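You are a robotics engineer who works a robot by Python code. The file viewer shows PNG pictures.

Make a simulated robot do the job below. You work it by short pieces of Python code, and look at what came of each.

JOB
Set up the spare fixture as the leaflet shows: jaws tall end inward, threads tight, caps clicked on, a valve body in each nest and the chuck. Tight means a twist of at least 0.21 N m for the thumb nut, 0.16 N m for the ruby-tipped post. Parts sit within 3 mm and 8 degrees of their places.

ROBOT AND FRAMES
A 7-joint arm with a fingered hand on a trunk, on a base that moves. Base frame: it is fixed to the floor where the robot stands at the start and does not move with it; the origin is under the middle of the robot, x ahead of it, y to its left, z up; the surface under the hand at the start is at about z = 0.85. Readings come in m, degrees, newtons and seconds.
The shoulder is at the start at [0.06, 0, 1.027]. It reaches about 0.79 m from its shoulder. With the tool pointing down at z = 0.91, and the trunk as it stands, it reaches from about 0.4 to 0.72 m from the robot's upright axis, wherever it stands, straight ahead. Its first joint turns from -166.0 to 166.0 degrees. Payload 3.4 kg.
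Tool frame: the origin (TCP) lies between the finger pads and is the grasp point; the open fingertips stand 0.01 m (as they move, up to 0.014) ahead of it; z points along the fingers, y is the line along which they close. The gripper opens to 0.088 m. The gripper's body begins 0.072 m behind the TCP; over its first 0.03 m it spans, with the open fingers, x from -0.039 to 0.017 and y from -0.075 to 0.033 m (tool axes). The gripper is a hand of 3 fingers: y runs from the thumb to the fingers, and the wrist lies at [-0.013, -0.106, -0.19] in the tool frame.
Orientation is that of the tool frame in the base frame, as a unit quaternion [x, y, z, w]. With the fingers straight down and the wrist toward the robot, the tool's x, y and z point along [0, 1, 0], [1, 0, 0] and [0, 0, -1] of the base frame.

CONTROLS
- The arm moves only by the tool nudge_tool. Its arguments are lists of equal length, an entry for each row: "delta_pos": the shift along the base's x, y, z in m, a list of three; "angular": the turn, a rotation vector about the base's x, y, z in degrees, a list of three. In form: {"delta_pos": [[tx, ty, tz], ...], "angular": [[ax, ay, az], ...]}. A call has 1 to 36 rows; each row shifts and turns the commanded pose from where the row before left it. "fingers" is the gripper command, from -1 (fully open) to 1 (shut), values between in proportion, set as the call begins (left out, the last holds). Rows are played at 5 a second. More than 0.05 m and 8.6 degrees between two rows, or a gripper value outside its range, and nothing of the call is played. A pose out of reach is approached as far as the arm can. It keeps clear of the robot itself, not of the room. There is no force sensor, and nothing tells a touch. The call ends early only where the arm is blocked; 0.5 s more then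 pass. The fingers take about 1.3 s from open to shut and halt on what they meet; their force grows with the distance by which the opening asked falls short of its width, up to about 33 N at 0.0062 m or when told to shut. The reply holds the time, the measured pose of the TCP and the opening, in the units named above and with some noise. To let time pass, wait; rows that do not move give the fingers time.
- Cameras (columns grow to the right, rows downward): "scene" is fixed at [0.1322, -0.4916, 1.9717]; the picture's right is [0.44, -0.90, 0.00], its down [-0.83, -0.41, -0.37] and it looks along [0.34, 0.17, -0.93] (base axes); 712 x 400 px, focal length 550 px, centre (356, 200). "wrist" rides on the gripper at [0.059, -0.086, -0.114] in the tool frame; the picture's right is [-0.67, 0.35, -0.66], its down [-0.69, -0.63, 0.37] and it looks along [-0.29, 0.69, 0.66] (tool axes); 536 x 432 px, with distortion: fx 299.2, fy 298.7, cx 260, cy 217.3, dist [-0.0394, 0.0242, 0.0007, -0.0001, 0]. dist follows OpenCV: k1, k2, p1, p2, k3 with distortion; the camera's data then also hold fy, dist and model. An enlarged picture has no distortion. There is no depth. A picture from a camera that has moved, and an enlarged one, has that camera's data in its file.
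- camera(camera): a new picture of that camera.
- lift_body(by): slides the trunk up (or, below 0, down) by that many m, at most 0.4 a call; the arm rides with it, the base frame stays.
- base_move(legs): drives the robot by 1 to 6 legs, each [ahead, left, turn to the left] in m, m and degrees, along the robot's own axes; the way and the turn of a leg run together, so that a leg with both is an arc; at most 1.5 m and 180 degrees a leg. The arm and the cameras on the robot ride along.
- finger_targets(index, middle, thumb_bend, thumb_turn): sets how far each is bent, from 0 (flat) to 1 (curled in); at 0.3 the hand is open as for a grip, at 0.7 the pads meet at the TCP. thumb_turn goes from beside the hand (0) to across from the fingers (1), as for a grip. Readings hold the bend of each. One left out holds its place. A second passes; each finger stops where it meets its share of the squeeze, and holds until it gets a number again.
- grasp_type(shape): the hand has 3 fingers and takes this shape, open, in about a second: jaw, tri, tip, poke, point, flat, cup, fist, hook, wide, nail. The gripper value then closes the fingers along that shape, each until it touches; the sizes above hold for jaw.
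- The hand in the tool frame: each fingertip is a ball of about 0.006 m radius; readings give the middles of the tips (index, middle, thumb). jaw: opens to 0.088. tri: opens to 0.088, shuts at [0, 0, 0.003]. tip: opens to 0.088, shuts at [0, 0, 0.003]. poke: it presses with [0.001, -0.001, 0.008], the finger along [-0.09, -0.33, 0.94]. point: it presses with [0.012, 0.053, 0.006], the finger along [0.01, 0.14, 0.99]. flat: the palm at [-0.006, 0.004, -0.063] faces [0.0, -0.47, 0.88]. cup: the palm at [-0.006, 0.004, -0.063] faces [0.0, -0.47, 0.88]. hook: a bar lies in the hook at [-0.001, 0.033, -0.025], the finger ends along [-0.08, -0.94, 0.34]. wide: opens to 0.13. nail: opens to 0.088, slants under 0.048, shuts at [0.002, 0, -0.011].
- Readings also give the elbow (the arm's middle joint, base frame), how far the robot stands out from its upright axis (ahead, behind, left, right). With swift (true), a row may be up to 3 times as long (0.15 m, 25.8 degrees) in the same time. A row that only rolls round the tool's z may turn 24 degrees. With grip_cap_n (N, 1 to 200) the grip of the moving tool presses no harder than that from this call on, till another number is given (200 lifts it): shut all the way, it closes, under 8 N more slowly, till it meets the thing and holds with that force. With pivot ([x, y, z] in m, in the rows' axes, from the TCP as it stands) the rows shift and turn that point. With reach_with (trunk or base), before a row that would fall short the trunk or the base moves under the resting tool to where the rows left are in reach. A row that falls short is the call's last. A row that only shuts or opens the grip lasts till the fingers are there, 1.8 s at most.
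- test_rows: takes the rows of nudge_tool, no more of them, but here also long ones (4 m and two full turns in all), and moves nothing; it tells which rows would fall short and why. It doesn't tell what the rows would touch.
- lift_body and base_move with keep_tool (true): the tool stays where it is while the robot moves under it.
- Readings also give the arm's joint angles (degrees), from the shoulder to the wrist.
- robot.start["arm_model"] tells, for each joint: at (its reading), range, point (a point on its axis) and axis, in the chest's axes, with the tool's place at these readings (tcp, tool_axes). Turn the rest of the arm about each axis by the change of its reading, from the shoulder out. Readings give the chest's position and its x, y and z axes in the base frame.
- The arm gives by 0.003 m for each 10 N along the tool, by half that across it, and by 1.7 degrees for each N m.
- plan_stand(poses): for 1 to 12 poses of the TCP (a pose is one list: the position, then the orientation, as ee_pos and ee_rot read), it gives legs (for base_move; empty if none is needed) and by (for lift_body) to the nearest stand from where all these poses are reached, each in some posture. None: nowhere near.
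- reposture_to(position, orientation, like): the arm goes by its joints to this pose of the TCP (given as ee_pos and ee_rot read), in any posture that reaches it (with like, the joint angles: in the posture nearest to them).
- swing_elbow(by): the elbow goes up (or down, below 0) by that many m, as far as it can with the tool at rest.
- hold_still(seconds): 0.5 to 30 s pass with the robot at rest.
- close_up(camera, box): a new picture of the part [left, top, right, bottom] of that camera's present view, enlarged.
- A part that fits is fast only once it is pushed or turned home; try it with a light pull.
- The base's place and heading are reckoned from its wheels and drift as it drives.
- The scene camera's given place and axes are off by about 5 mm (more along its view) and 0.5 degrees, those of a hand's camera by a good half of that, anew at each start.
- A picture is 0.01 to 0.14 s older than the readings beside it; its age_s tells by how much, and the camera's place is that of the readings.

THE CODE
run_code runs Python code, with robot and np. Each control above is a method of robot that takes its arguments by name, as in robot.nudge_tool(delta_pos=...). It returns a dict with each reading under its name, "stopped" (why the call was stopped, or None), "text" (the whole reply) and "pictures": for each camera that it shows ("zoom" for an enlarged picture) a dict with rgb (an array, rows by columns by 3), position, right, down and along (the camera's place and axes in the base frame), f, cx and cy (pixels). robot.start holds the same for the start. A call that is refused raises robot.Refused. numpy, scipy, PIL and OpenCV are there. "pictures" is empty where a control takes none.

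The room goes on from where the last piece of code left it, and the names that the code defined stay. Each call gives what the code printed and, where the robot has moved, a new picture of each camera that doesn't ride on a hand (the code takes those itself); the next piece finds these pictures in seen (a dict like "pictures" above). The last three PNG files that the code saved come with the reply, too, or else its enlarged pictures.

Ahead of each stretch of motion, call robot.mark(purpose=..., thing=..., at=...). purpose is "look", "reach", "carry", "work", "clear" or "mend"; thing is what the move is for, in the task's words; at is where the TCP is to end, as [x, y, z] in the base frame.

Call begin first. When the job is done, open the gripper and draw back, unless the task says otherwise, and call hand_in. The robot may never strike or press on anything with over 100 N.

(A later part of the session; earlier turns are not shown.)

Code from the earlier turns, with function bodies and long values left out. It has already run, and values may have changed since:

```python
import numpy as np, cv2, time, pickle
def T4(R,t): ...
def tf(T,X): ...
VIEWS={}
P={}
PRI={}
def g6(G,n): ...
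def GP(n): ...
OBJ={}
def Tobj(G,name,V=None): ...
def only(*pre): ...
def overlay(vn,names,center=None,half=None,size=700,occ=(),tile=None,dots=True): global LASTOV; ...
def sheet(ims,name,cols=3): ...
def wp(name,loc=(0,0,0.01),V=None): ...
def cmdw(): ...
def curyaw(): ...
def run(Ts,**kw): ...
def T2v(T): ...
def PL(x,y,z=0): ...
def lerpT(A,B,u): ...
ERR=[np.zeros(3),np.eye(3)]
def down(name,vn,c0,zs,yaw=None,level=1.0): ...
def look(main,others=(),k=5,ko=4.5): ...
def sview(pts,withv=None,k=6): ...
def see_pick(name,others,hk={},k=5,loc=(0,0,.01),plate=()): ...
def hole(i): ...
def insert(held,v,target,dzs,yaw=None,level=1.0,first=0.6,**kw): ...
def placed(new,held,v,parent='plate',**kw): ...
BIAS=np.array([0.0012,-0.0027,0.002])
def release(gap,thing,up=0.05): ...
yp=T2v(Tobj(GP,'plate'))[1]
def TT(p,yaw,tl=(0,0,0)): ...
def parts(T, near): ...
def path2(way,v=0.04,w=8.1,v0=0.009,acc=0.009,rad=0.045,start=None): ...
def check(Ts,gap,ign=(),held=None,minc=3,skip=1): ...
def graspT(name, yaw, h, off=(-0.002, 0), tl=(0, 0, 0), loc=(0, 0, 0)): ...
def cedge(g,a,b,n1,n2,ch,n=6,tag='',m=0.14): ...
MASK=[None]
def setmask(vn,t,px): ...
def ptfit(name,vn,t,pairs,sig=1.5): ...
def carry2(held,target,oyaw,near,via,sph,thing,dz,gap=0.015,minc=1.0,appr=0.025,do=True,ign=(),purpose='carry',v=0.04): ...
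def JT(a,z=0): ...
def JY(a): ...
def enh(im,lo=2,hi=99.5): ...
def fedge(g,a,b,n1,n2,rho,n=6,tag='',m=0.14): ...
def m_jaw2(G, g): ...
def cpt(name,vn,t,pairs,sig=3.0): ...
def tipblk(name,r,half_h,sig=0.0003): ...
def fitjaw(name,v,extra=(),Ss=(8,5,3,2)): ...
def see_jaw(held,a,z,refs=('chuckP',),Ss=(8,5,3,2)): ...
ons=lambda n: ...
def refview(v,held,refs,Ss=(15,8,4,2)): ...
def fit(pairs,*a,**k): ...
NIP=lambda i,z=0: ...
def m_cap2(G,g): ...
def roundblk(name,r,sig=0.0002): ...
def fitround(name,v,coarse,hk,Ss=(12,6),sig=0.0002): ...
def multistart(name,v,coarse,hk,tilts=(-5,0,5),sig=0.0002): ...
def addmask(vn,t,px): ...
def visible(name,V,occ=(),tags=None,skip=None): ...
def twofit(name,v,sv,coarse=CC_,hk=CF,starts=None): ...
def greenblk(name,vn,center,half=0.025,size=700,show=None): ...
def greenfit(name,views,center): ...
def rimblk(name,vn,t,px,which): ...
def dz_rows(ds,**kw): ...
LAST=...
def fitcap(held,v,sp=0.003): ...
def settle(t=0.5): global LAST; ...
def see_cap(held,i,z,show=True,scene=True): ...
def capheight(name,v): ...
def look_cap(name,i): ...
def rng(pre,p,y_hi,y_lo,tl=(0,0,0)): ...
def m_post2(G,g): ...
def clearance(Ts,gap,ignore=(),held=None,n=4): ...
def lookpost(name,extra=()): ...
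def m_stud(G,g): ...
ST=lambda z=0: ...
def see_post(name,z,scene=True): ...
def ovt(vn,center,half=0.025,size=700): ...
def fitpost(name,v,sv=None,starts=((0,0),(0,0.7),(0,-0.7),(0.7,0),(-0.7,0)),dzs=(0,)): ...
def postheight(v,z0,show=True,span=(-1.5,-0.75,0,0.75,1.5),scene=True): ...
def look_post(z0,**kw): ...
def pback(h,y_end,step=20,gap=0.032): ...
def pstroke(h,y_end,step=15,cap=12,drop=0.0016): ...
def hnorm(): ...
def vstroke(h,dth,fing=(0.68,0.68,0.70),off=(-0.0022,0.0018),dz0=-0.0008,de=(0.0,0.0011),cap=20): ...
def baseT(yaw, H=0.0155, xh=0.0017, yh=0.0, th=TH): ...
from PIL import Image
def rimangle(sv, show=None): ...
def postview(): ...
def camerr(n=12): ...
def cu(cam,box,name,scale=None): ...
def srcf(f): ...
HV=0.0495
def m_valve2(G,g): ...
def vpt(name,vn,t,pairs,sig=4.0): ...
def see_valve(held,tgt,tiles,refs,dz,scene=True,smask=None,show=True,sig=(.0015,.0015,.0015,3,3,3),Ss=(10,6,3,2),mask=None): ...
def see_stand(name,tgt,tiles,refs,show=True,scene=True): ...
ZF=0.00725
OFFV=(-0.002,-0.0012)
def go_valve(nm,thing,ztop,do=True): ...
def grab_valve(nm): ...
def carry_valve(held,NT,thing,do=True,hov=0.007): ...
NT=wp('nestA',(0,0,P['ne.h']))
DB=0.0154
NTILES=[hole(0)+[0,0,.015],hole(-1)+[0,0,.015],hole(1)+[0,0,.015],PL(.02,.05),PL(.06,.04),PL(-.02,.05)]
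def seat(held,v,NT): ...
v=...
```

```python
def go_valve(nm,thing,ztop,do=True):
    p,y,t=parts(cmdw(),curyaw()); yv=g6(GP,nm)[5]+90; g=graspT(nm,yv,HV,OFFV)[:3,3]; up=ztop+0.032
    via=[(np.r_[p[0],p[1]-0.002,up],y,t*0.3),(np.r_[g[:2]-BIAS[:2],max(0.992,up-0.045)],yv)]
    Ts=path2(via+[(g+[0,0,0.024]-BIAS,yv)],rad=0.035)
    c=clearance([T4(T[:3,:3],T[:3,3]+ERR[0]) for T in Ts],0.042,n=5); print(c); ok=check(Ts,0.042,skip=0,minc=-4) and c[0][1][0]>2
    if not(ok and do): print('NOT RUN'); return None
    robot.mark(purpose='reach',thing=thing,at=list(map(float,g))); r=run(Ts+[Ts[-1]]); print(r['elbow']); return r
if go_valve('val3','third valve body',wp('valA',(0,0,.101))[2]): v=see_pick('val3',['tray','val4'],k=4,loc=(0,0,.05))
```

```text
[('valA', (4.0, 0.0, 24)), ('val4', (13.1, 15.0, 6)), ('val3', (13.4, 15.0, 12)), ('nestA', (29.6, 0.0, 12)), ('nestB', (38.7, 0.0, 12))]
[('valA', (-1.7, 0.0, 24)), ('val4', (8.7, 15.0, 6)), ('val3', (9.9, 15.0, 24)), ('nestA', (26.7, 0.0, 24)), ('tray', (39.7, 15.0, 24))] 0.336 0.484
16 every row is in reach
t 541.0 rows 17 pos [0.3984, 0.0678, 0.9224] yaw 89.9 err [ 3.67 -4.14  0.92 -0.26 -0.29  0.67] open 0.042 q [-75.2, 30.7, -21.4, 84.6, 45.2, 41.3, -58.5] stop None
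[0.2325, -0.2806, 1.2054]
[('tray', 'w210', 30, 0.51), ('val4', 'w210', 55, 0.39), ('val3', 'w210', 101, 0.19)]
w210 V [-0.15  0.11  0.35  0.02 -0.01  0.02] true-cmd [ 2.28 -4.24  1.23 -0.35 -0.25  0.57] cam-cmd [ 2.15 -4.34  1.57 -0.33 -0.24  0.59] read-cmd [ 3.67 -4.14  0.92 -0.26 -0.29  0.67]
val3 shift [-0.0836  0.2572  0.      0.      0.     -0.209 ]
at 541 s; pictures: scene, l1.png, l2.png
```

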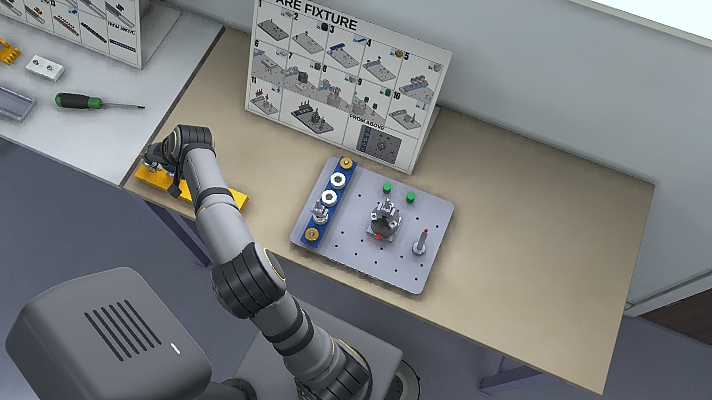

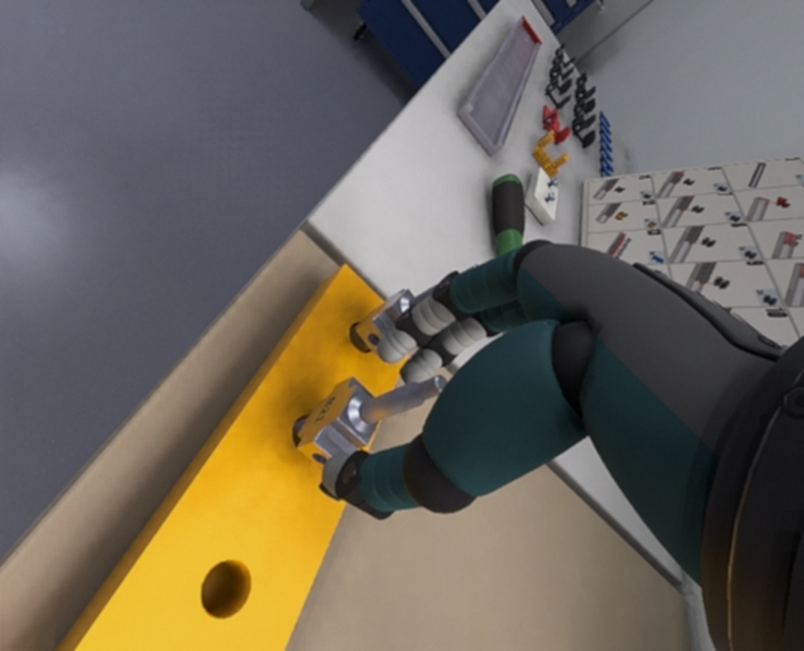

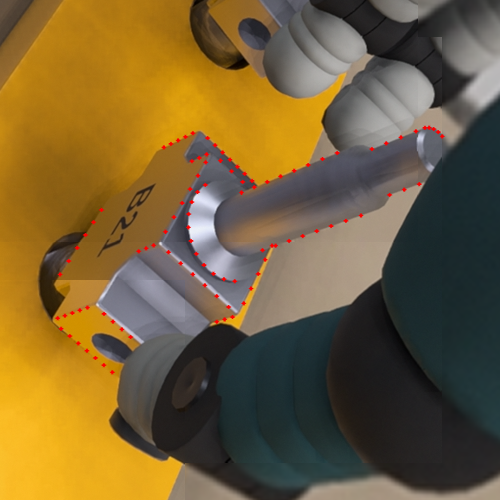

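```python
v=grab_valve('val3')
NT=wp('nestB',(0,0,P['ne.h']))
carry_valve('val3H',NT,'third valve body into the middle nest',do=False)
```

```text
descent [ -1.1639   1.8043 -23.7261   0.3501   0.2523  -0.7766]
t 542.2 rows 4 pos [0.3959, 0.0692, 0.8993] yaw 89.0 err [ 2.32 -4.55  1.55  0.08 -0.1   0.53] open 0.042 q [-73.8, 32.0, -19.1, 87.0, 48.2, 37.3, -61.3] stop None
t 543.3 open 0.0274 tips [[0.0042, 0.0223, 0.004], [-0.0091, 0.021, 0.0038], [0.0004, -0.0196, 0.0035]] bend [0.55, 0.56, 0.63, 1.0] centre [-0.49  1.6 ] 21.22
[('tray', 'w211', 29, 0.1)]
w211 V [-0.91 -0.47  0.93  0.02  0.01 -0.03] true-cmd [ 1.63 -4.6   1.42 -0.    0.06  0.49] cam-cmd [ 0.75 -4.12  2.35  0.01  0.06  0.46] read-cmd [ 1.82 -3.45  1.95  0.09  0.02  0.53]
('val3c', 'w211') n 58 / 74 med|r| 0.68 px inl 0.67
moved by grip [-0.8733  1.6166  0.      0.      0.     -1.0932]
val3H [  0.4873  -2.017  -49.1817  -0.3243   0.3401 -91.0194]
[[0.0, 0.0, 7.0], [0.0, 0.0, 21.0], [1.2, -3.3, 41.4], [8.9, -23.8, 57.3], [20.8, -55.4, 66.7]] [[-0.5, 52.1, 21.9], [0.0, 24.1, 22.0], [0.0, 3.5, 19.9], [0.0, 0.0, 7.0], [0.0, 0.0, 0.0]]
[('nestB', (9.0, 12.0, 47)), ('valA', (18.7, 12.0, 49)), ('val4', (23.5, 0.0, 4)), ('railP', (24.5, 12.0, 47)), ('nestC', (24.7, 12.0, 47)), ('tray', (26.2, 0.0, 47))]
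[('nestB', (7.8, 13.0, 47)), ('val4', (9.8, 0.0, 6)), ('valA', (16.5, 13.0, 49)), ('railP', (23.3, 13.0, 47)), ('nestA', (24.4, 13.0, 47))] 0.378 0.473
15 every row is in reach
NOT RUN
at 543 s; pictures: scene, l1.png
```

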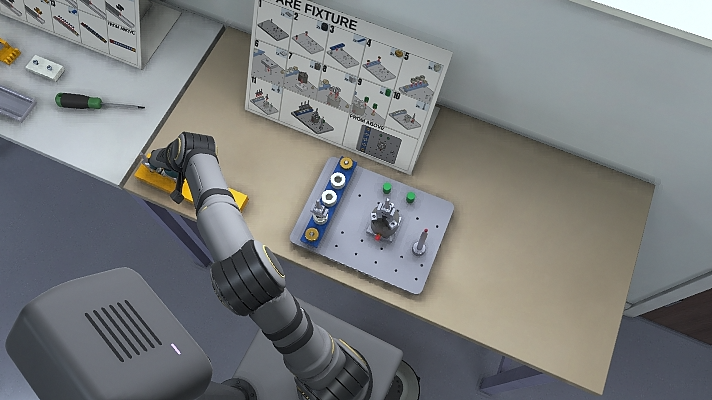

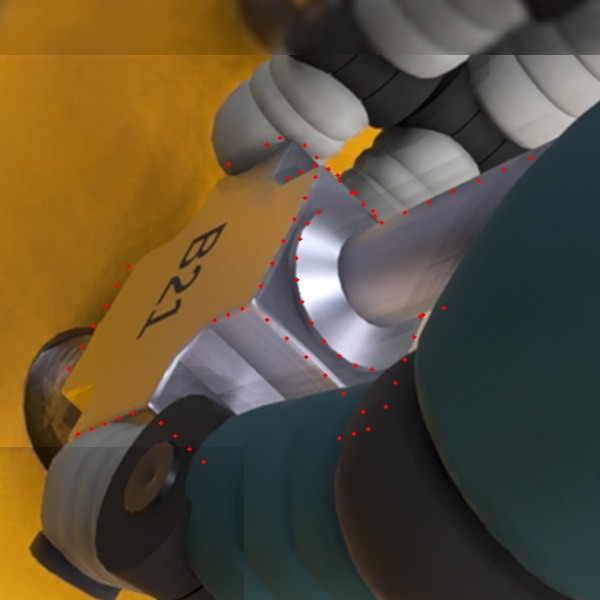

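```python
def hover_look(held,NT,refs):
    MASK[0]=None
    v=look(NT+[0,0,0.008],[NT+[0,0,0.04],NT+[0,0,0.06]]+NTILES,k=6,ko=5)
    refview(v,held,refs); im=overlay(v,[held,refs[0]],size=1000,center=NT+[0,0,0.028],half=0.036,occ=[held]); t=dict(LASTOV); Image.fromarray(im).save('l2.png'); return v,t
if carry_valve('val3H',NT,'third valve body into the middle nest'):
    v,tV=hover_look('val3H',NT,['nestB','nestA','nestC','railP'])
```

```text
[[0.0, 0.0, 7.0], [0.0, 0.0, 21.0], [1.2, -3.3, 41.4], [8.9, -23.8, 57.3], [20.8, -55.4, 66.7]] [[-0.5, 52.1, 21.9], [0.0, 24.1, 22.0], [0.0, 3.5, 19.9], [0.0, 0.0, 7.0], [0.0, 0.0, 0.0]]
[('nestB', (9.0, 12.0, 47)), ('valA', (18.7, 12.0, 49)), ('val4', (23.5, 0.0, 4)), ('railP', (24.5, 12.0, 47)), ('nestC', (24.7, 12.0, 47)), ('tray', (26.2, 0.0, 47))]
[('nestB', (7.8, 13.0, 47)), ('val4', (9.8, 0.0, 6)), ('valA', (16.5, 13.0, 49)), ('railP', (23.3, 13.0, 47)), ('nestA', (24.4, 13.0, 47))] 0.378 0.473
15 every row is in reach
t 547.0 rows 16 pos [0.4963, -0.2581, 0.9637] yaw 94.5 err [ 1.93 -5.36  2.93  0.11 -0.17  0.23] open 0.0274 q [-44.5, 4.4, -34.7, 111.6, 43.7, 67.9, -102.8] stop None
[[0.005, 0.0216, 0.0039], [-0.0079, 0.0208, 0.0032], [0.0016, -0.0213, 0.0039]] [0.2246, -0.4119, 1.2516]
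[('plate', 'w212', 60, 0.46), ('nestB', 'w212', 142, 1.06), ('nestA', 'w212', 67, 1.18), ('nestC', 'w212', 74, 0.87), ('railP', 'w212', 70, 0.34)]
w212 V [-0.06 -1.5   0.23  0.    0.13  0.04] true-cmd [ 2.11 -5.21  2.09  0.09 -0.05  0.22] cam-cmd [ 1.95 -3.72  2.33  0.1  -0.18  0.27] read-cmd [ 1.93 -5.36  2.93  0.11 -0.17  0.23]
at 547 s; pictures: scene, l2.png
```

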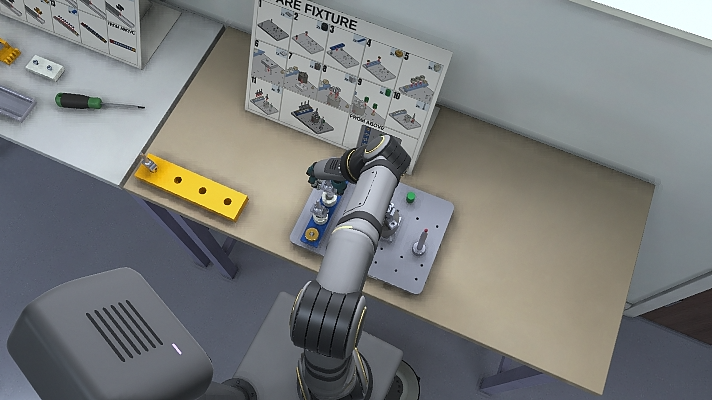

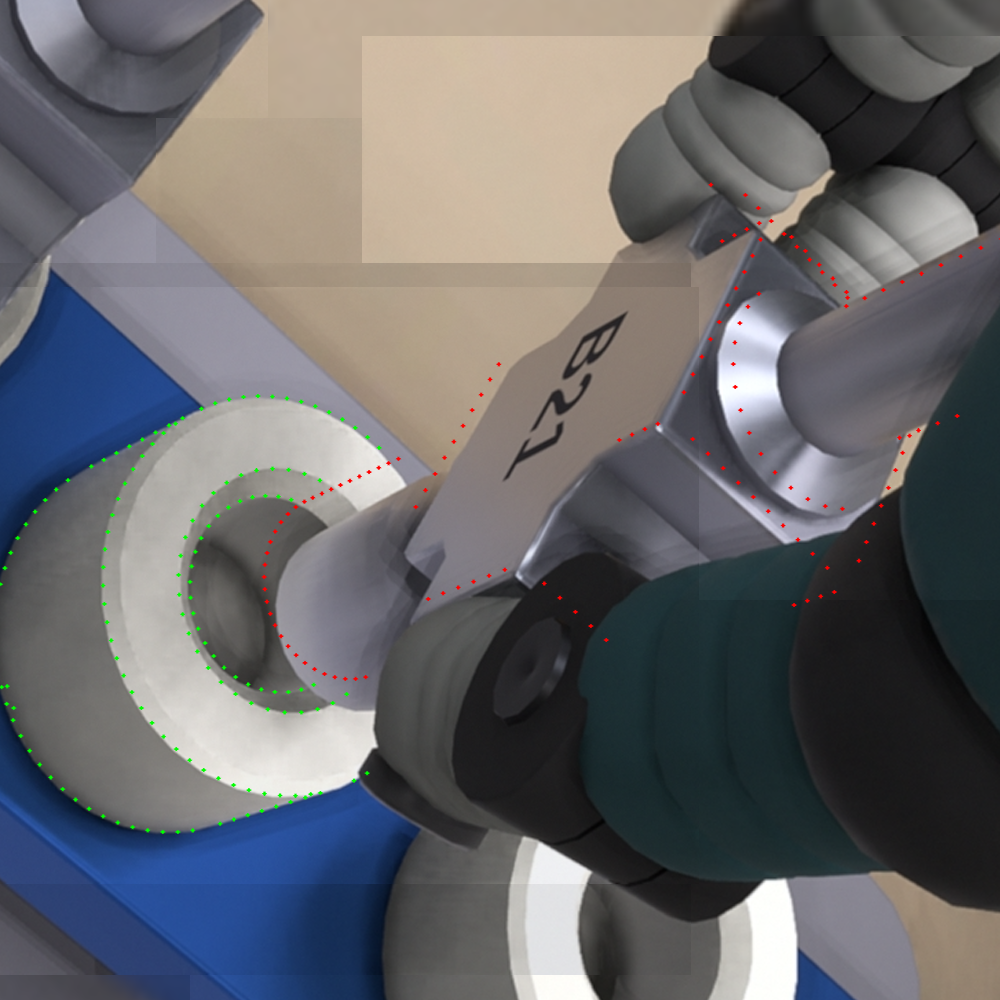

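```python
def fit_hover(held,nest,v,tV,pts,thumb):
    setmask(v,tV,thumb)
    for j,s_ in enumerate((.004,.004,.002,5,5,4)): PRI['%s.%d'%(held,j)]=(P['%s.%d'%(held,j)],s_)
    bV=vpt(held,v,tV,list(zip([(-1,'zt'),(1,'zt'),(-1,'w1'),(1,'w1'),(-1,'w0'),(-1,'zb')],pts)))
    tb=tipblk(held,LAST,'y',0.0004)
    fit([],only(held),Ss=(4,),extra=[bV,tb],quiet=True); print(g6(GP,held)*[1e3,1e3,1e3,1,1,1],np.round(bV(GP)*4,1),tb(GP))
    NT=wp(nest,(0,0,P['ne.h'])); sv=sview([NT+[0,0,0.03],NT-[0,0,0.005]],v); o=g6(GP,nest).copy()
    for j,s_ in ((0,.0005),(1,.0005),(2,.0003)): PRI['%s.%d'%(nest,j)]=(P['%s.%d'%(nest,j)],s_)
    prs=[(held,v,dict(skip=['tip'])),(held,sv,dict(skip=['tip','stem'],occ=['valA','valB'] if 'valB' in OBJ else ['valA'])),(nest,v,dict(occ=[held],skip=['spig']))]
    fit(prs,only(held,nest),Ss=(8,5,3,2),extra=[tb]); print(g6(GP,held)*[1e3,1e3,1e3,1,1,1],'nest',(g6(GP,nest)-o)[:3]*1000)
    NT=wp(nest,(0,0,P['ne.h'])); To=Tobj(GP,held,VIEWS[v]); print(T2v(To),(tf(To,[0,0,ZF])-NT)*1000)
    sheet([overlay(w,[held,nest],size=750,center=NT+[0,0,0.028],half=0.036,occ=[held]) for w in (v,sv)],'l2.png'); return NT
NT=fit_hover('val3H','nestB',v,tV,[(660,428),(757,231),(518,578),(724,196),(412,620),(405,553)],[(370,720),(378,665),(415,620),(470,597),(520,595),(565,553),(610,552),(650,575),(720,556),(800,540),(850,525),(895,480),(900,420),(950,340),(1000,290),(1400,0),(1400,1400),(470,850),(355,775)])
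```

```text
[ -0.6165  -4.722  -49.6532  -2.711    0.8889 -91.744 ] [ 0.7  0.4  6.1 -1.  -2.7 -1.3 -1.4 -1.7 -0.8  3.7 -0.8  0.8] [-0.568]
('val3H', 'w212') n 109 / 112 med|r| 0.23 px inl 0.89
('val3H', 's213') n 116 / 138 med|r| 0.41 px inl 0.95
('nestB', 'w212') n 138 / 150 med|r| 0.21 px inl 0.91
[ -0.5242  -4.9404 -49.9041  -3.153    0.8594 -91.4163] nest [ 0.022  -0.04   -0.2843]
(array([ 0.5047, -0.2562,  0.9126]), np.float64(2.853551714893008), array([-0.2136, -2.909 ])) [ 3.5444 -1.9434  6.6217]
at 547 s; pictures: l2.png
```

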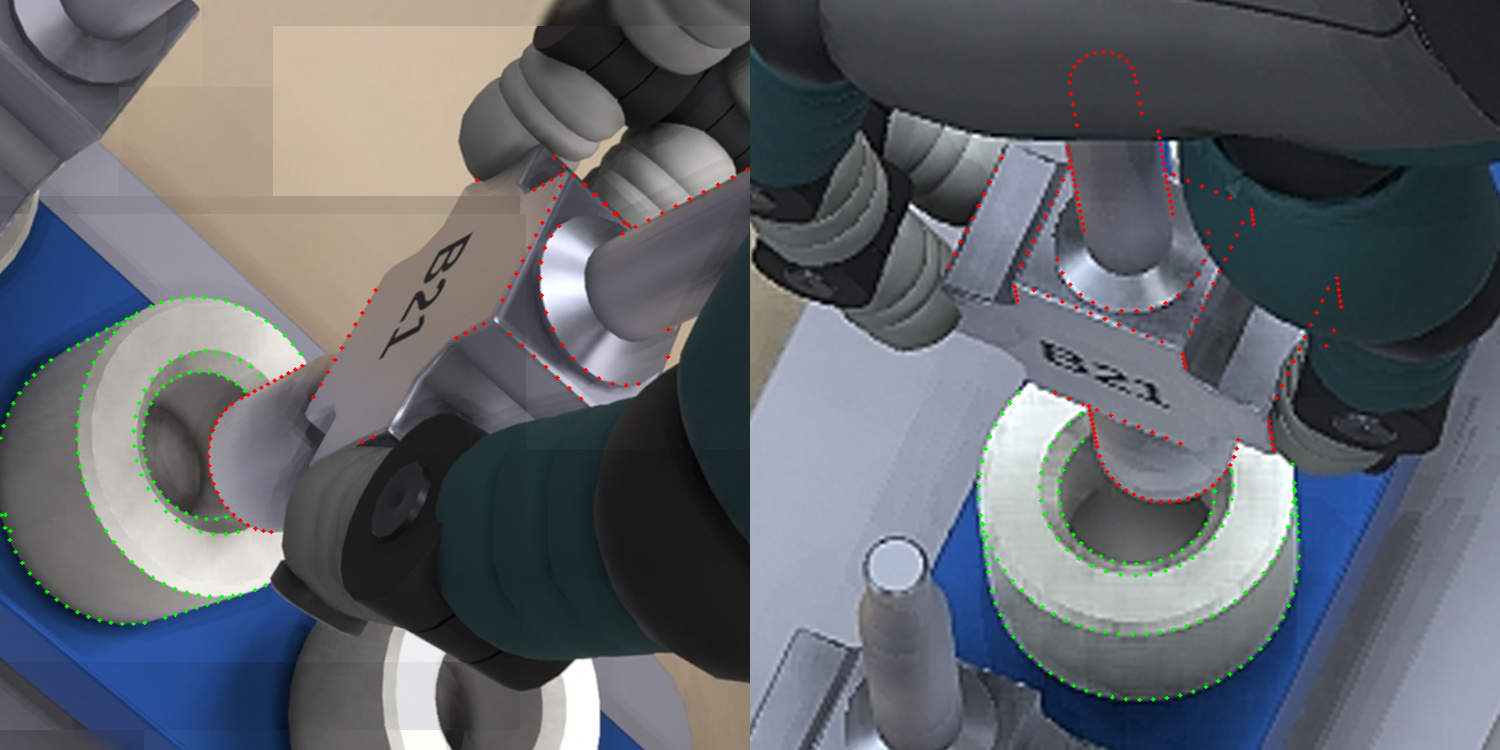

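```python
def seat(held,v,NT):
    Ts=down(held,v,NT-[0,0,ZF],[NT[2]-ZF+d for d in [0.0055,0.0035,0.001,-0.003,-0.008,-0.013,-DB-0.0003,-DB-0.0003]],yaw=yp)
    z=Ts[0][2,3]; Ts[0]=lerpT(cmdw(),Ts[0],0.8); Ts[0][2,3]=z
    c=clearance([T4(T[:3,:3],T[:3,3]+ERR[0]) for T in Ts],0.042,n=4); print(c); assert c[0][1][0]>3
    r=run(Ts); print(r['fingertips']); return r
seat('val3H',v,NT)
v,sv=see_valve('val3H',NT-[0,0,DB],NTILES,['nestB','nestC','railP'],0.0)
```

```text
[('nestB', (22.5, 6.7, 24)), ('valA', (23.0, 6.0, 1)), ('nestA', (33.9, 6.7, 0)), ('nestC', (34.9, 6.7, 12))]
t 549.4 rows 8 pos [0.494, -0.255, 0.9408] yaw 95.0 err [ 0.99 -4.04  2.18  0.05 -0.32  0.62] open 0.0274 q [-49.0, 9.6, -40.7, 112.0, 48.1, 69.4, -106.6] stop None
[[0.005, 0.0216, 0.0039], [-0.0079, 0.0208, 0.0032], [0.0016, -0.0213, 0.0039]]
[('plate', 'w214', 54, 0.43), ('nestB', 'w214', 94, 0.32), ('nestC', 'w214', 43, 0.7), ('railP', 'w214', 66, 0.3)]
w214 V [ 0.1   0.06  0.5  -0.1   0.12  0.01] true-cmd [ 1.61 -5.    1.89  0.15 -0.09  0.48] cam-cmd [ 1.76 -5.05  2.39  0.06 -0.21  0.5 ] read-cmd [ 0.99 -4.04  2.18  0.05 -0.32  0.62]
('val3H', 'w214') n 77 / 83 med|r| 0.26 px inl 0.86
('val3H', 's215') n 90 / 107 med|r| 0.34 px inl 0.91
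in grip [ 0.35  0.08  0.18  0.22 -0.15  0.23]
foot edge - target [-0.55  0.58  0.7 ] yaw 3.52 tilt [0.19 0.19]
at 549 s; pictures: scene, l2.png
```

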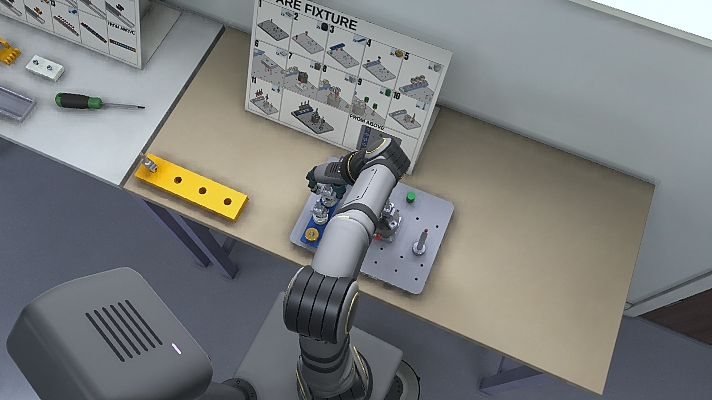

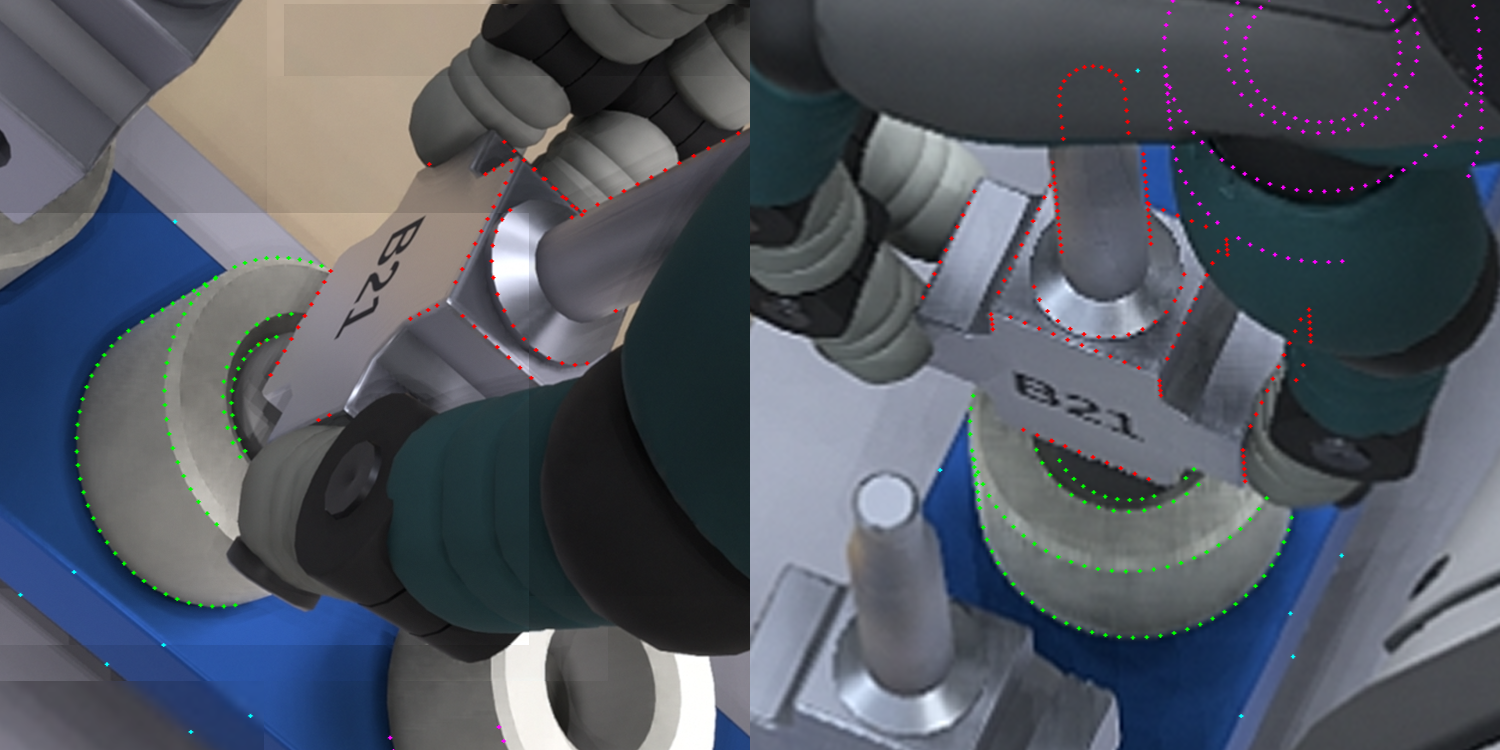

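```python
placed('valB','val3H',v,parent='plate',sr=(2,2,3))
r=release(0.042,'let go of the third valve body',up=0.07); MASK[0]=None; print(LAST['fingertips'])
v=see_stand('valB',NT-[0,0,DB],NTILES,['nestB','nestC','railP'])
go_valve('val4','fourth valve body',wp('valB',(0,0,.101))[2],do=False)
```

```text
t 550.2 rows 1 pos [0.4951, -0.2553, 0.9397] yaw 94.9 err [ 2.09 -4.34  1.08  0.04 -0.21  0.51] open 0.0277 q [-49.0, 9.7, -40.7, 112.1, 48.2, 69.4, -106.7] stop None
tips [[0.0056, 0.0244, 0.0038], [-0.0078, 0.0244, 0.003], [0.0014, -0.0239, 0.0043]] bend [0.53, 0.53, 0.61, 1.0]
t 550.9 rows 1 pos [0.4951, -0.2552, 0.9398] yaw 95.0 err [ 2.09 -4.24  1.18  0.05 -0.32  0.62] open 0.0432 q [-49.0, 9.7, -40.7, 112.1, 48.2, 69.4, -106.7] stop None
[[0.0052, 0.0272, 0.0029], [-0.0091, 0.0261, 0.003], [0.0002, -0.0286, 0.0029]]
[('plate', 'w216', 59, 0.43), ('nestB', 'w216', 105, 0.33), ('nestC', 'w216', 36, 0.43), ('railP', 'w216', 62, 0.25)]
w216 V [-0.09 -0.72  0.29 -0.09  0.11  0.07] true-cmd [ 1.57 -5.13  0.72  0.09 -0.12  0.47] cam-cmd [ 1.45 -4.42  1.03  0.01 -0.24  0.54] read-cmd [ 2.09 -4.24  1.18  0.05 -0.32  0.62]
('valB', 'w216') n 113 / 124 med|r| 0.29 px inl 0.85
('valB', 's217') n 108 / 119 med|r| 0.37 px inl 0.99
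moved [-0.   -0.13  0.18  0.14  0.24  0.09] foot edge - target [-0.54  0.46  0.88] yaw-yp 0.59 tilt [0.12 0.25]
[('valB', (3.9, 0.0, 12)), ('val4', (13.1, 16.0, 0)), ('valA', (23.2, 0.0, 0)), ('nestB', (29.5, 0.0, 24)), ('nestA', (39.0, 0.0, 0))]
[('valB', (-0.4, 0.0, 24)), ('val4', (10.1, 16.0, 24)), ('valA', (23.9, 0.0, 0)), ('nestB', (27.5, 0.0, 24)), ('nestA', (38.7, 0.0, 24))] 0.38 0.528
17 every row is in reach
NOT RUN
at 551 s; pictures: scene, l2.png
```

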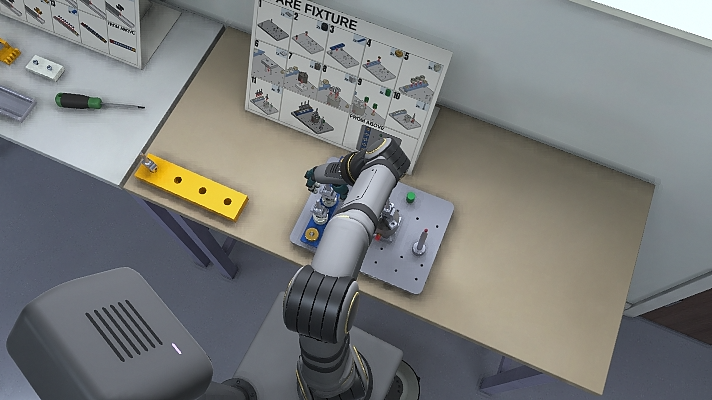

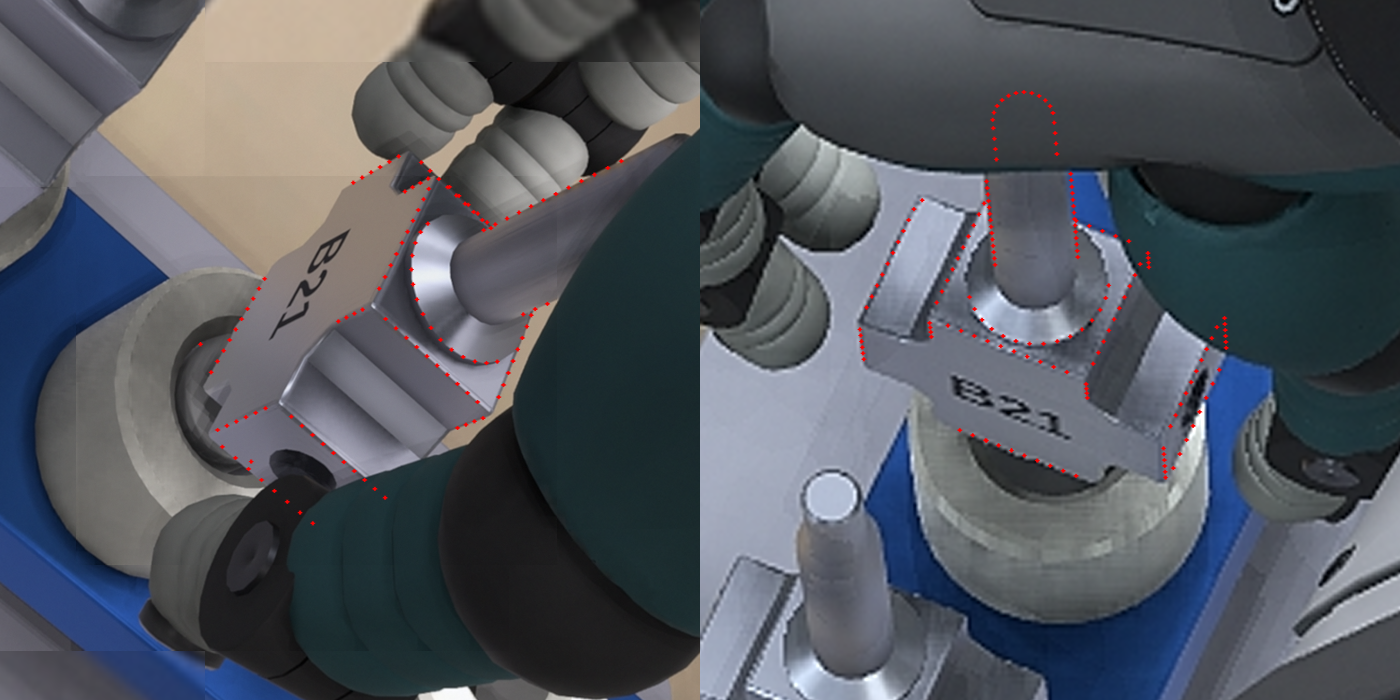

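```python
if go_valve('val4','fourth valve body',wp('valB',(0,0,.101))[2]): v=see_pick('val4',['tray'],k=4,loc=(0,0,.05))
```

```text
[('valB', (3.9, 0.0, 12)), ('val4', (13.1, 16.0, 0)), ('valA', (23.2, 0.0, 0)), ('nestB', (29.5, 0.0, 24)), ('nestA', (39.0, 0.0, 0))]
[('valB', (-0.4, 0.0, 24)), ('val4', (10.1, 16.0, 24)), ('valA', (23.9, 0.0, 0)), ('nestB', (27.5, 0.0, 24)), ('nestA', (38.7, 0.0, 24))] 0.38 0.528
17 every row is in reach
t 555.4 rows 18 pos [0.3935, 0.1311, 0.9234] yaw 81.1 err [ 1.   -3.14  1.89 -0.15 -0.06  0.69] open 0.0425 q [-78.4, 41.8, -22.4, 67.5, 37.1, 41.1, -36.4] stop None
[0.2307, -0.2383, 1.1698]
[('tray', 'w218', 24, 0.08), ('val4', 'w218', 95, 0.21)]
w218 V [-0.2   0.03  0.14  0.03 -0.03  0.01] true-cmd [ 0.67 -3.9   1.21 -0.18 -0.06  0.63] cam-cmd [ 0.48 -3.89  1.35 -0.14 -0.03  0.65] read-cmd [ 1.   -3.14  1.89 -0.15 -0.06  0.69]
val4 shift [-0.1964 -0.034   0.      0.      0.     -0.3638]
at 555 s; pictures: scene, l1.png, l2.png
```

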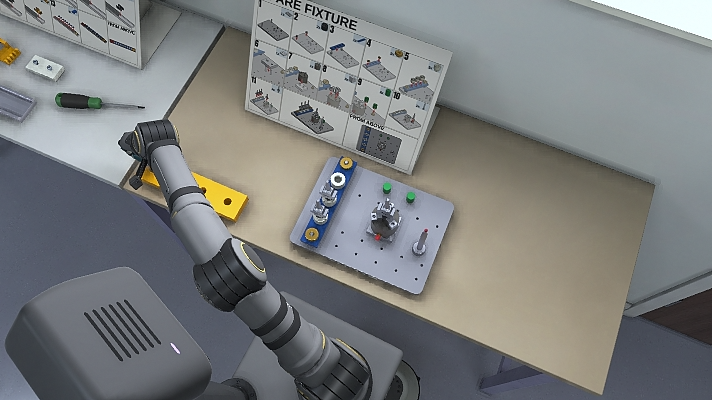

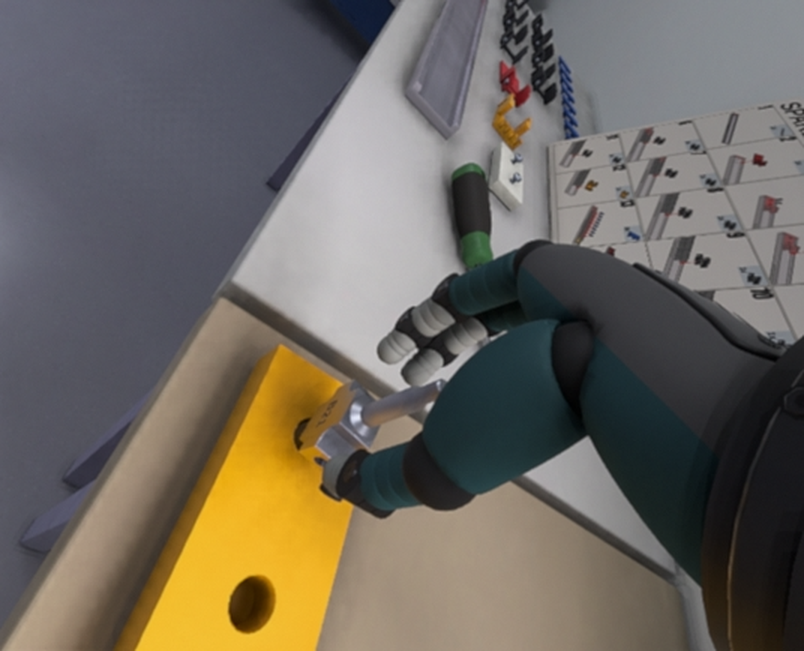

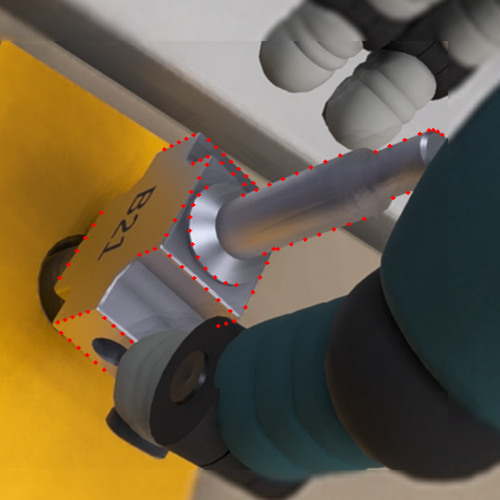

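```python
v=grab_valve('val4')
NT=wp('nestC',(0,0,P['ne.h']))
carry_valve('val4H',NT,'fourth valve body into the far nest',do=False)
```

```text
descent [  0.345    1.1774 -23.7129   0.1759   0.0635  -0.9973]
t 556.6 rows 4 pos [0.3956, 0.1318, 0.9] yaw 80.0 err [ 2.73 -3.63  2.2   0.04  0.08  0.65] open 0.0425 q [-77.7, 43.1, -20.9, 69.5, 38.3, 37.3, -37.5] stop None
t 557.7 open 0.027 tips [[0.0053, 0.0213, 0.0027], [-0.0088, 0.0219, 0.0025], [0.0014, -0.0211, 0.0031]] bend [0.56, 0.56, 0.6, 1.0] centre [-2.64  0.65] 22.12
[('tray', 'w219', 24, 0.12)]
w219 V [ 0.01  0.22  0.34 -0.01 -0.    0.02] true-cmd [ 1.8  -3.93  1.19 -0.05  0.03  0.77] cam-cmd [ 1.78 -4.14  1.54 -0.06  0.03  0.79] read-cmd [ 2.63 -3.73  2.   -0.08  0.09  0.87]
('val4c', 'w219') n 39 / 74 med|r| 0.83 px inl 0.56
moved by grip [-0.1216  1.8559  0.      0.      0.      1.3199]
val4H [  0.3388  -0.5334 -48.9851  -0.1123   0.1108 -88.8171]
[[0.0, 0.0, 6.9], [0.0, 0.0, 20.7], [1.6, -2.9, 40.9], [11.8, -21.7, 56.7], [27.7, -51.0, 65.5]] [[-0.5, 51.0, 22.0], [0.0, 23.5, 22.0], [0.0, 3.3, 19.7], [0.0, 0.0, 6.9], [0.0, 0.0, 0.0]]
[('nestC', (9.0, 14.0, 47)), ('valB', (17.4, 14.0, 49)), ('railP', (24.4, 14.0, 47)), ('nestB', (25.1, 14.0, 47)), ('tray', (25.9, 0.0, 47)), ('nutF', (29.6, 14.0, 47))]
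[('nestC', (7.8, 15.0, 47)), ('valB', (16.7, 15.0, 49)), ('railP', (23.2, 15.0, 47)), ('nestB', (24.2, 15.0, 47)), ('table', (26.5, 0.0, 47))] 0.413 0.517
17 every row is in reach
NOT RUN
at 558 s; pictures: scene, l1.png
```

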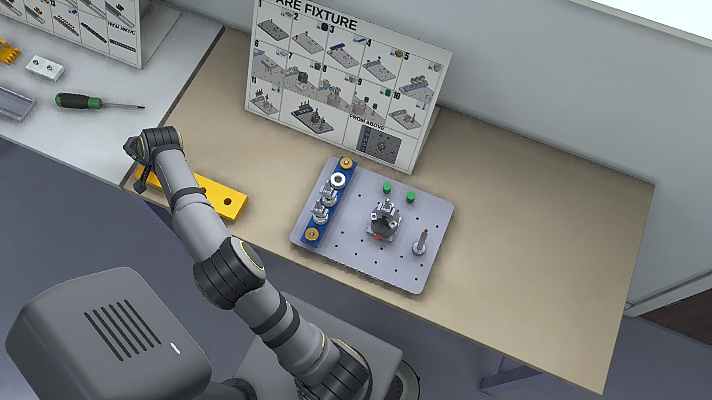

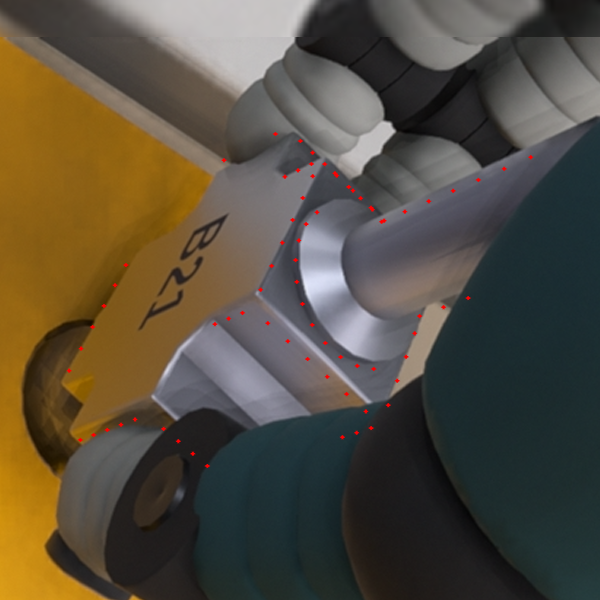

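```python
if carry_valve('val4H',NT,'fourth valve body into the far nest'):
    v,tV=hover_look('val4H',NT,['nestC','nestB','railP'])
```

```text
[[0.0, 0.0, 6.9], [0.0, 0.0, 20.7], [1.6, -2.9, 40.9], [11.8, -21.7, 56.7], [27.7, -51.0, 65.5]] [[-0.5, 51.0, 22.0], [0.0, 23.5, 22.0], [0.0, 3.3, 19.7], [0.0, 0.0, 6.9], [0.0, 0.0, 0.0]]
[('nestC', (9.0, 14.0, 47)), ('valB', (17.4, 14.0, 49)), ('railP', (24.4, 14.0, 47)), ('nestB', (25.1, 14.0, 47)), ('tray', (25.9, 0.0, 47)), ('nutF', (29.6, 14.0, 47))]
[('nestC', (7.8, 15.0, 47)), ('valB', (16.7, 15.0, 49)), ('railP', (23.2, 15.0, 47)), ('nestB', (24.2, 15.0, 47)), ('table', (26.5, 0.0, 47))] 0.413 0.517
17 every row is in reach
t 561.7 rows 18 pos [0.5419, -0.2559, 0.9617] yaw 92.4 err [ 2.46 -5.14  1.27 -0.02 -0.18  0.36] open 0.027 q [-34.4, 13.4, -27.4, 101.4, 46.6, 69.9, -102.5] stop None
[[0.0053, 0.0213, 0.0027], [-0.0094, 0.0207, 0.0031], [0.0014, -0.0211, 0.0031]] [0.2601, -0.3921, 1.2445]
[('plate', 'w220', 29, 0.48), ('nestC', 'w220', 144, 0.86), ('nestB', 'w220', 117, 0.3), ('railP', 'w220', 47, 0.12)]
w220 V [ 1.15 -0.28  0.77 -0.1  -0.03  0.07] true-cmd [ 2.56 -5.44  1.4   0.13 -0.15  0.22] cam-cmd [ 3.72 -5.1   2.17  0.03 -0.12  0.3 ] read-cmd [ 2.46 -5.14  1.27 -0.02 -0.18  0.36]
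at 562 s; pictures: scene, l2.png
```

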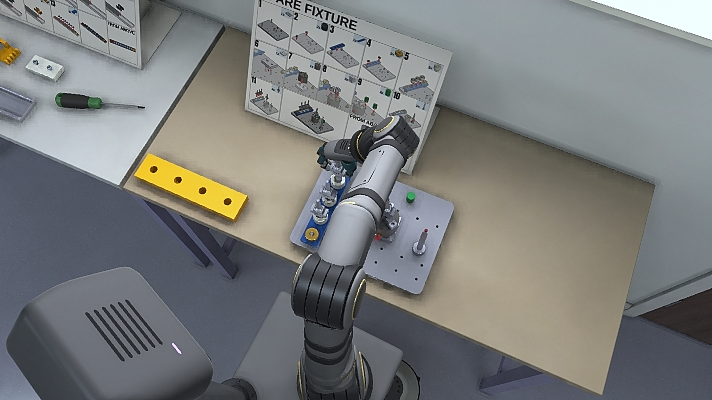

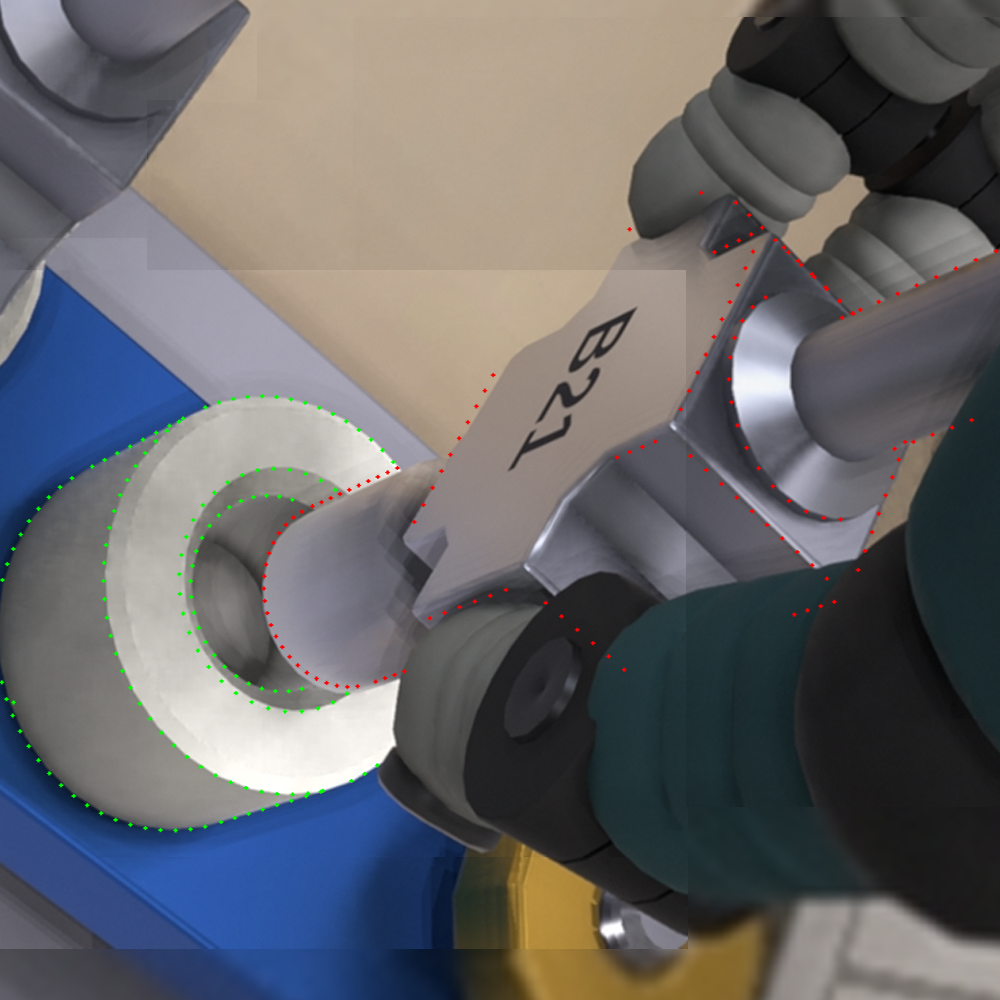

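```python
NT=fit_hover('val4H','nestC',v,tV,[(674,425),(775,236),(526,567),(735,196),(411,610),(402,538)],[(390,725),(398,665),(430,625),(480,603),(545,595),(570,574),(615,572),(665,598),(740,575),(850,555),(900,520),(915,460),(950,400),(1000,335),(1400,0),(1400,1400),(490,855),(375,780)])
```

```text
[ -0.6623  -0.3737 -48.7534   0.4686   1.0712 -92.6814] [ 1.1  0.9  4.  -3.2 -3.5  0.6 -1.  -0.3 -0.   0.4 -1.   2.3] [-0.6567]
('val4H', 'w220') n 122 / 125 med|r| 0.27 px inl 0.88
('val4H', 's221') n 130 / 141 med|r| 0.29 px inl 0.91
('nestC', 'w220') n 141 / 149 med|r| 0.32 px inl 0.90
[  0.2381  -0.9902 -49.9063   0.0788   1.0285 -91.9192] nest [ 0.1983  0.2527 -0.2627]
(array([ 0.5465, -0.2543,  0.9116]), np.float64(0.15182522000086154), array([-0.7978,  0.0095])) [ 1.764  -1.6709  5.7407]
at 562 s; pictures: l2.png
```

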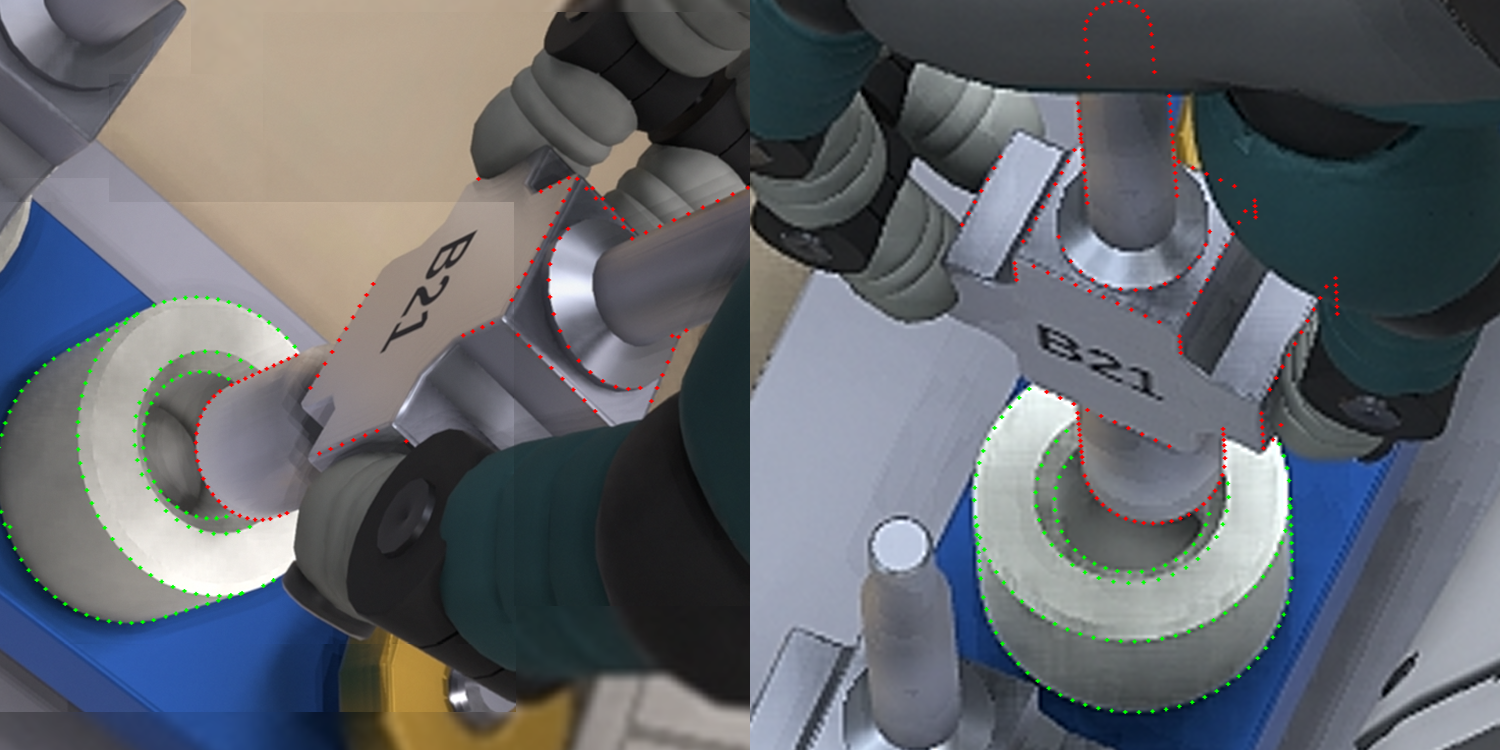

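```python
seat('val4H',v,NT)
v,sv=see_valve('val4H',NT-[0,0,DB],NTILES,['nestC','nestB','railP'],0.0)
```

```text
[('nestC', (22.6, 6.0, 24)), ('valB', (23.7, 6.0, 1)), ('valK', (29.3, 6.0, 43)), ('nestB', (33.5, 6.0, 0))]
t 563.5 rows 8 pos [0.5388, -0.2538, 0.9431] yaw 95.5 err [ 1.06 -4.07  4.13 -0.02  0.15  0.58] open 0.027 q [-35.8, 16.6, -29.6, 102.3, 49.5, 70.8, -108.5] stop None
[[0.0053, 0.0213, 0.0027], [-0.0094, 0.0207, 0.0031], [0.0014, -0.0211, 0.0031]]
[('plate', 'w222', 35, 0.94), ('nestC', 'w222', 94, 0.43), ('nestB', 'w222', 126, 0.27), ('railP', 'w222', 49, 0.13)]
w222 V [-1.23 -0.4   0.4  -0.13  0.04  0.03] true-cmd [ 2.31 -5.33  2.44  0.05  0.2   0.46] cam-cmd [ 1.07 -5.05  2.85 -0.09  0.15  0.49] read-cmd [ 1.06 -4.07  4.13 -0.02  0.15  0.58]
('val4H', 'w222') n 89 / 94 med|r| 0.26 px inl 0.88
('val4H', 's223') n 97 / 107 med|r| 0.23 px inl 0.91
in grip [ 0.22 -0.03  0.14 -0.1  -0.31  0.06]
foot edge - target [-0.52  0.23  1.88] yaw 3.33 tilt [0.23 0.27]
at 564 s; pictures: scene, l2.png
```

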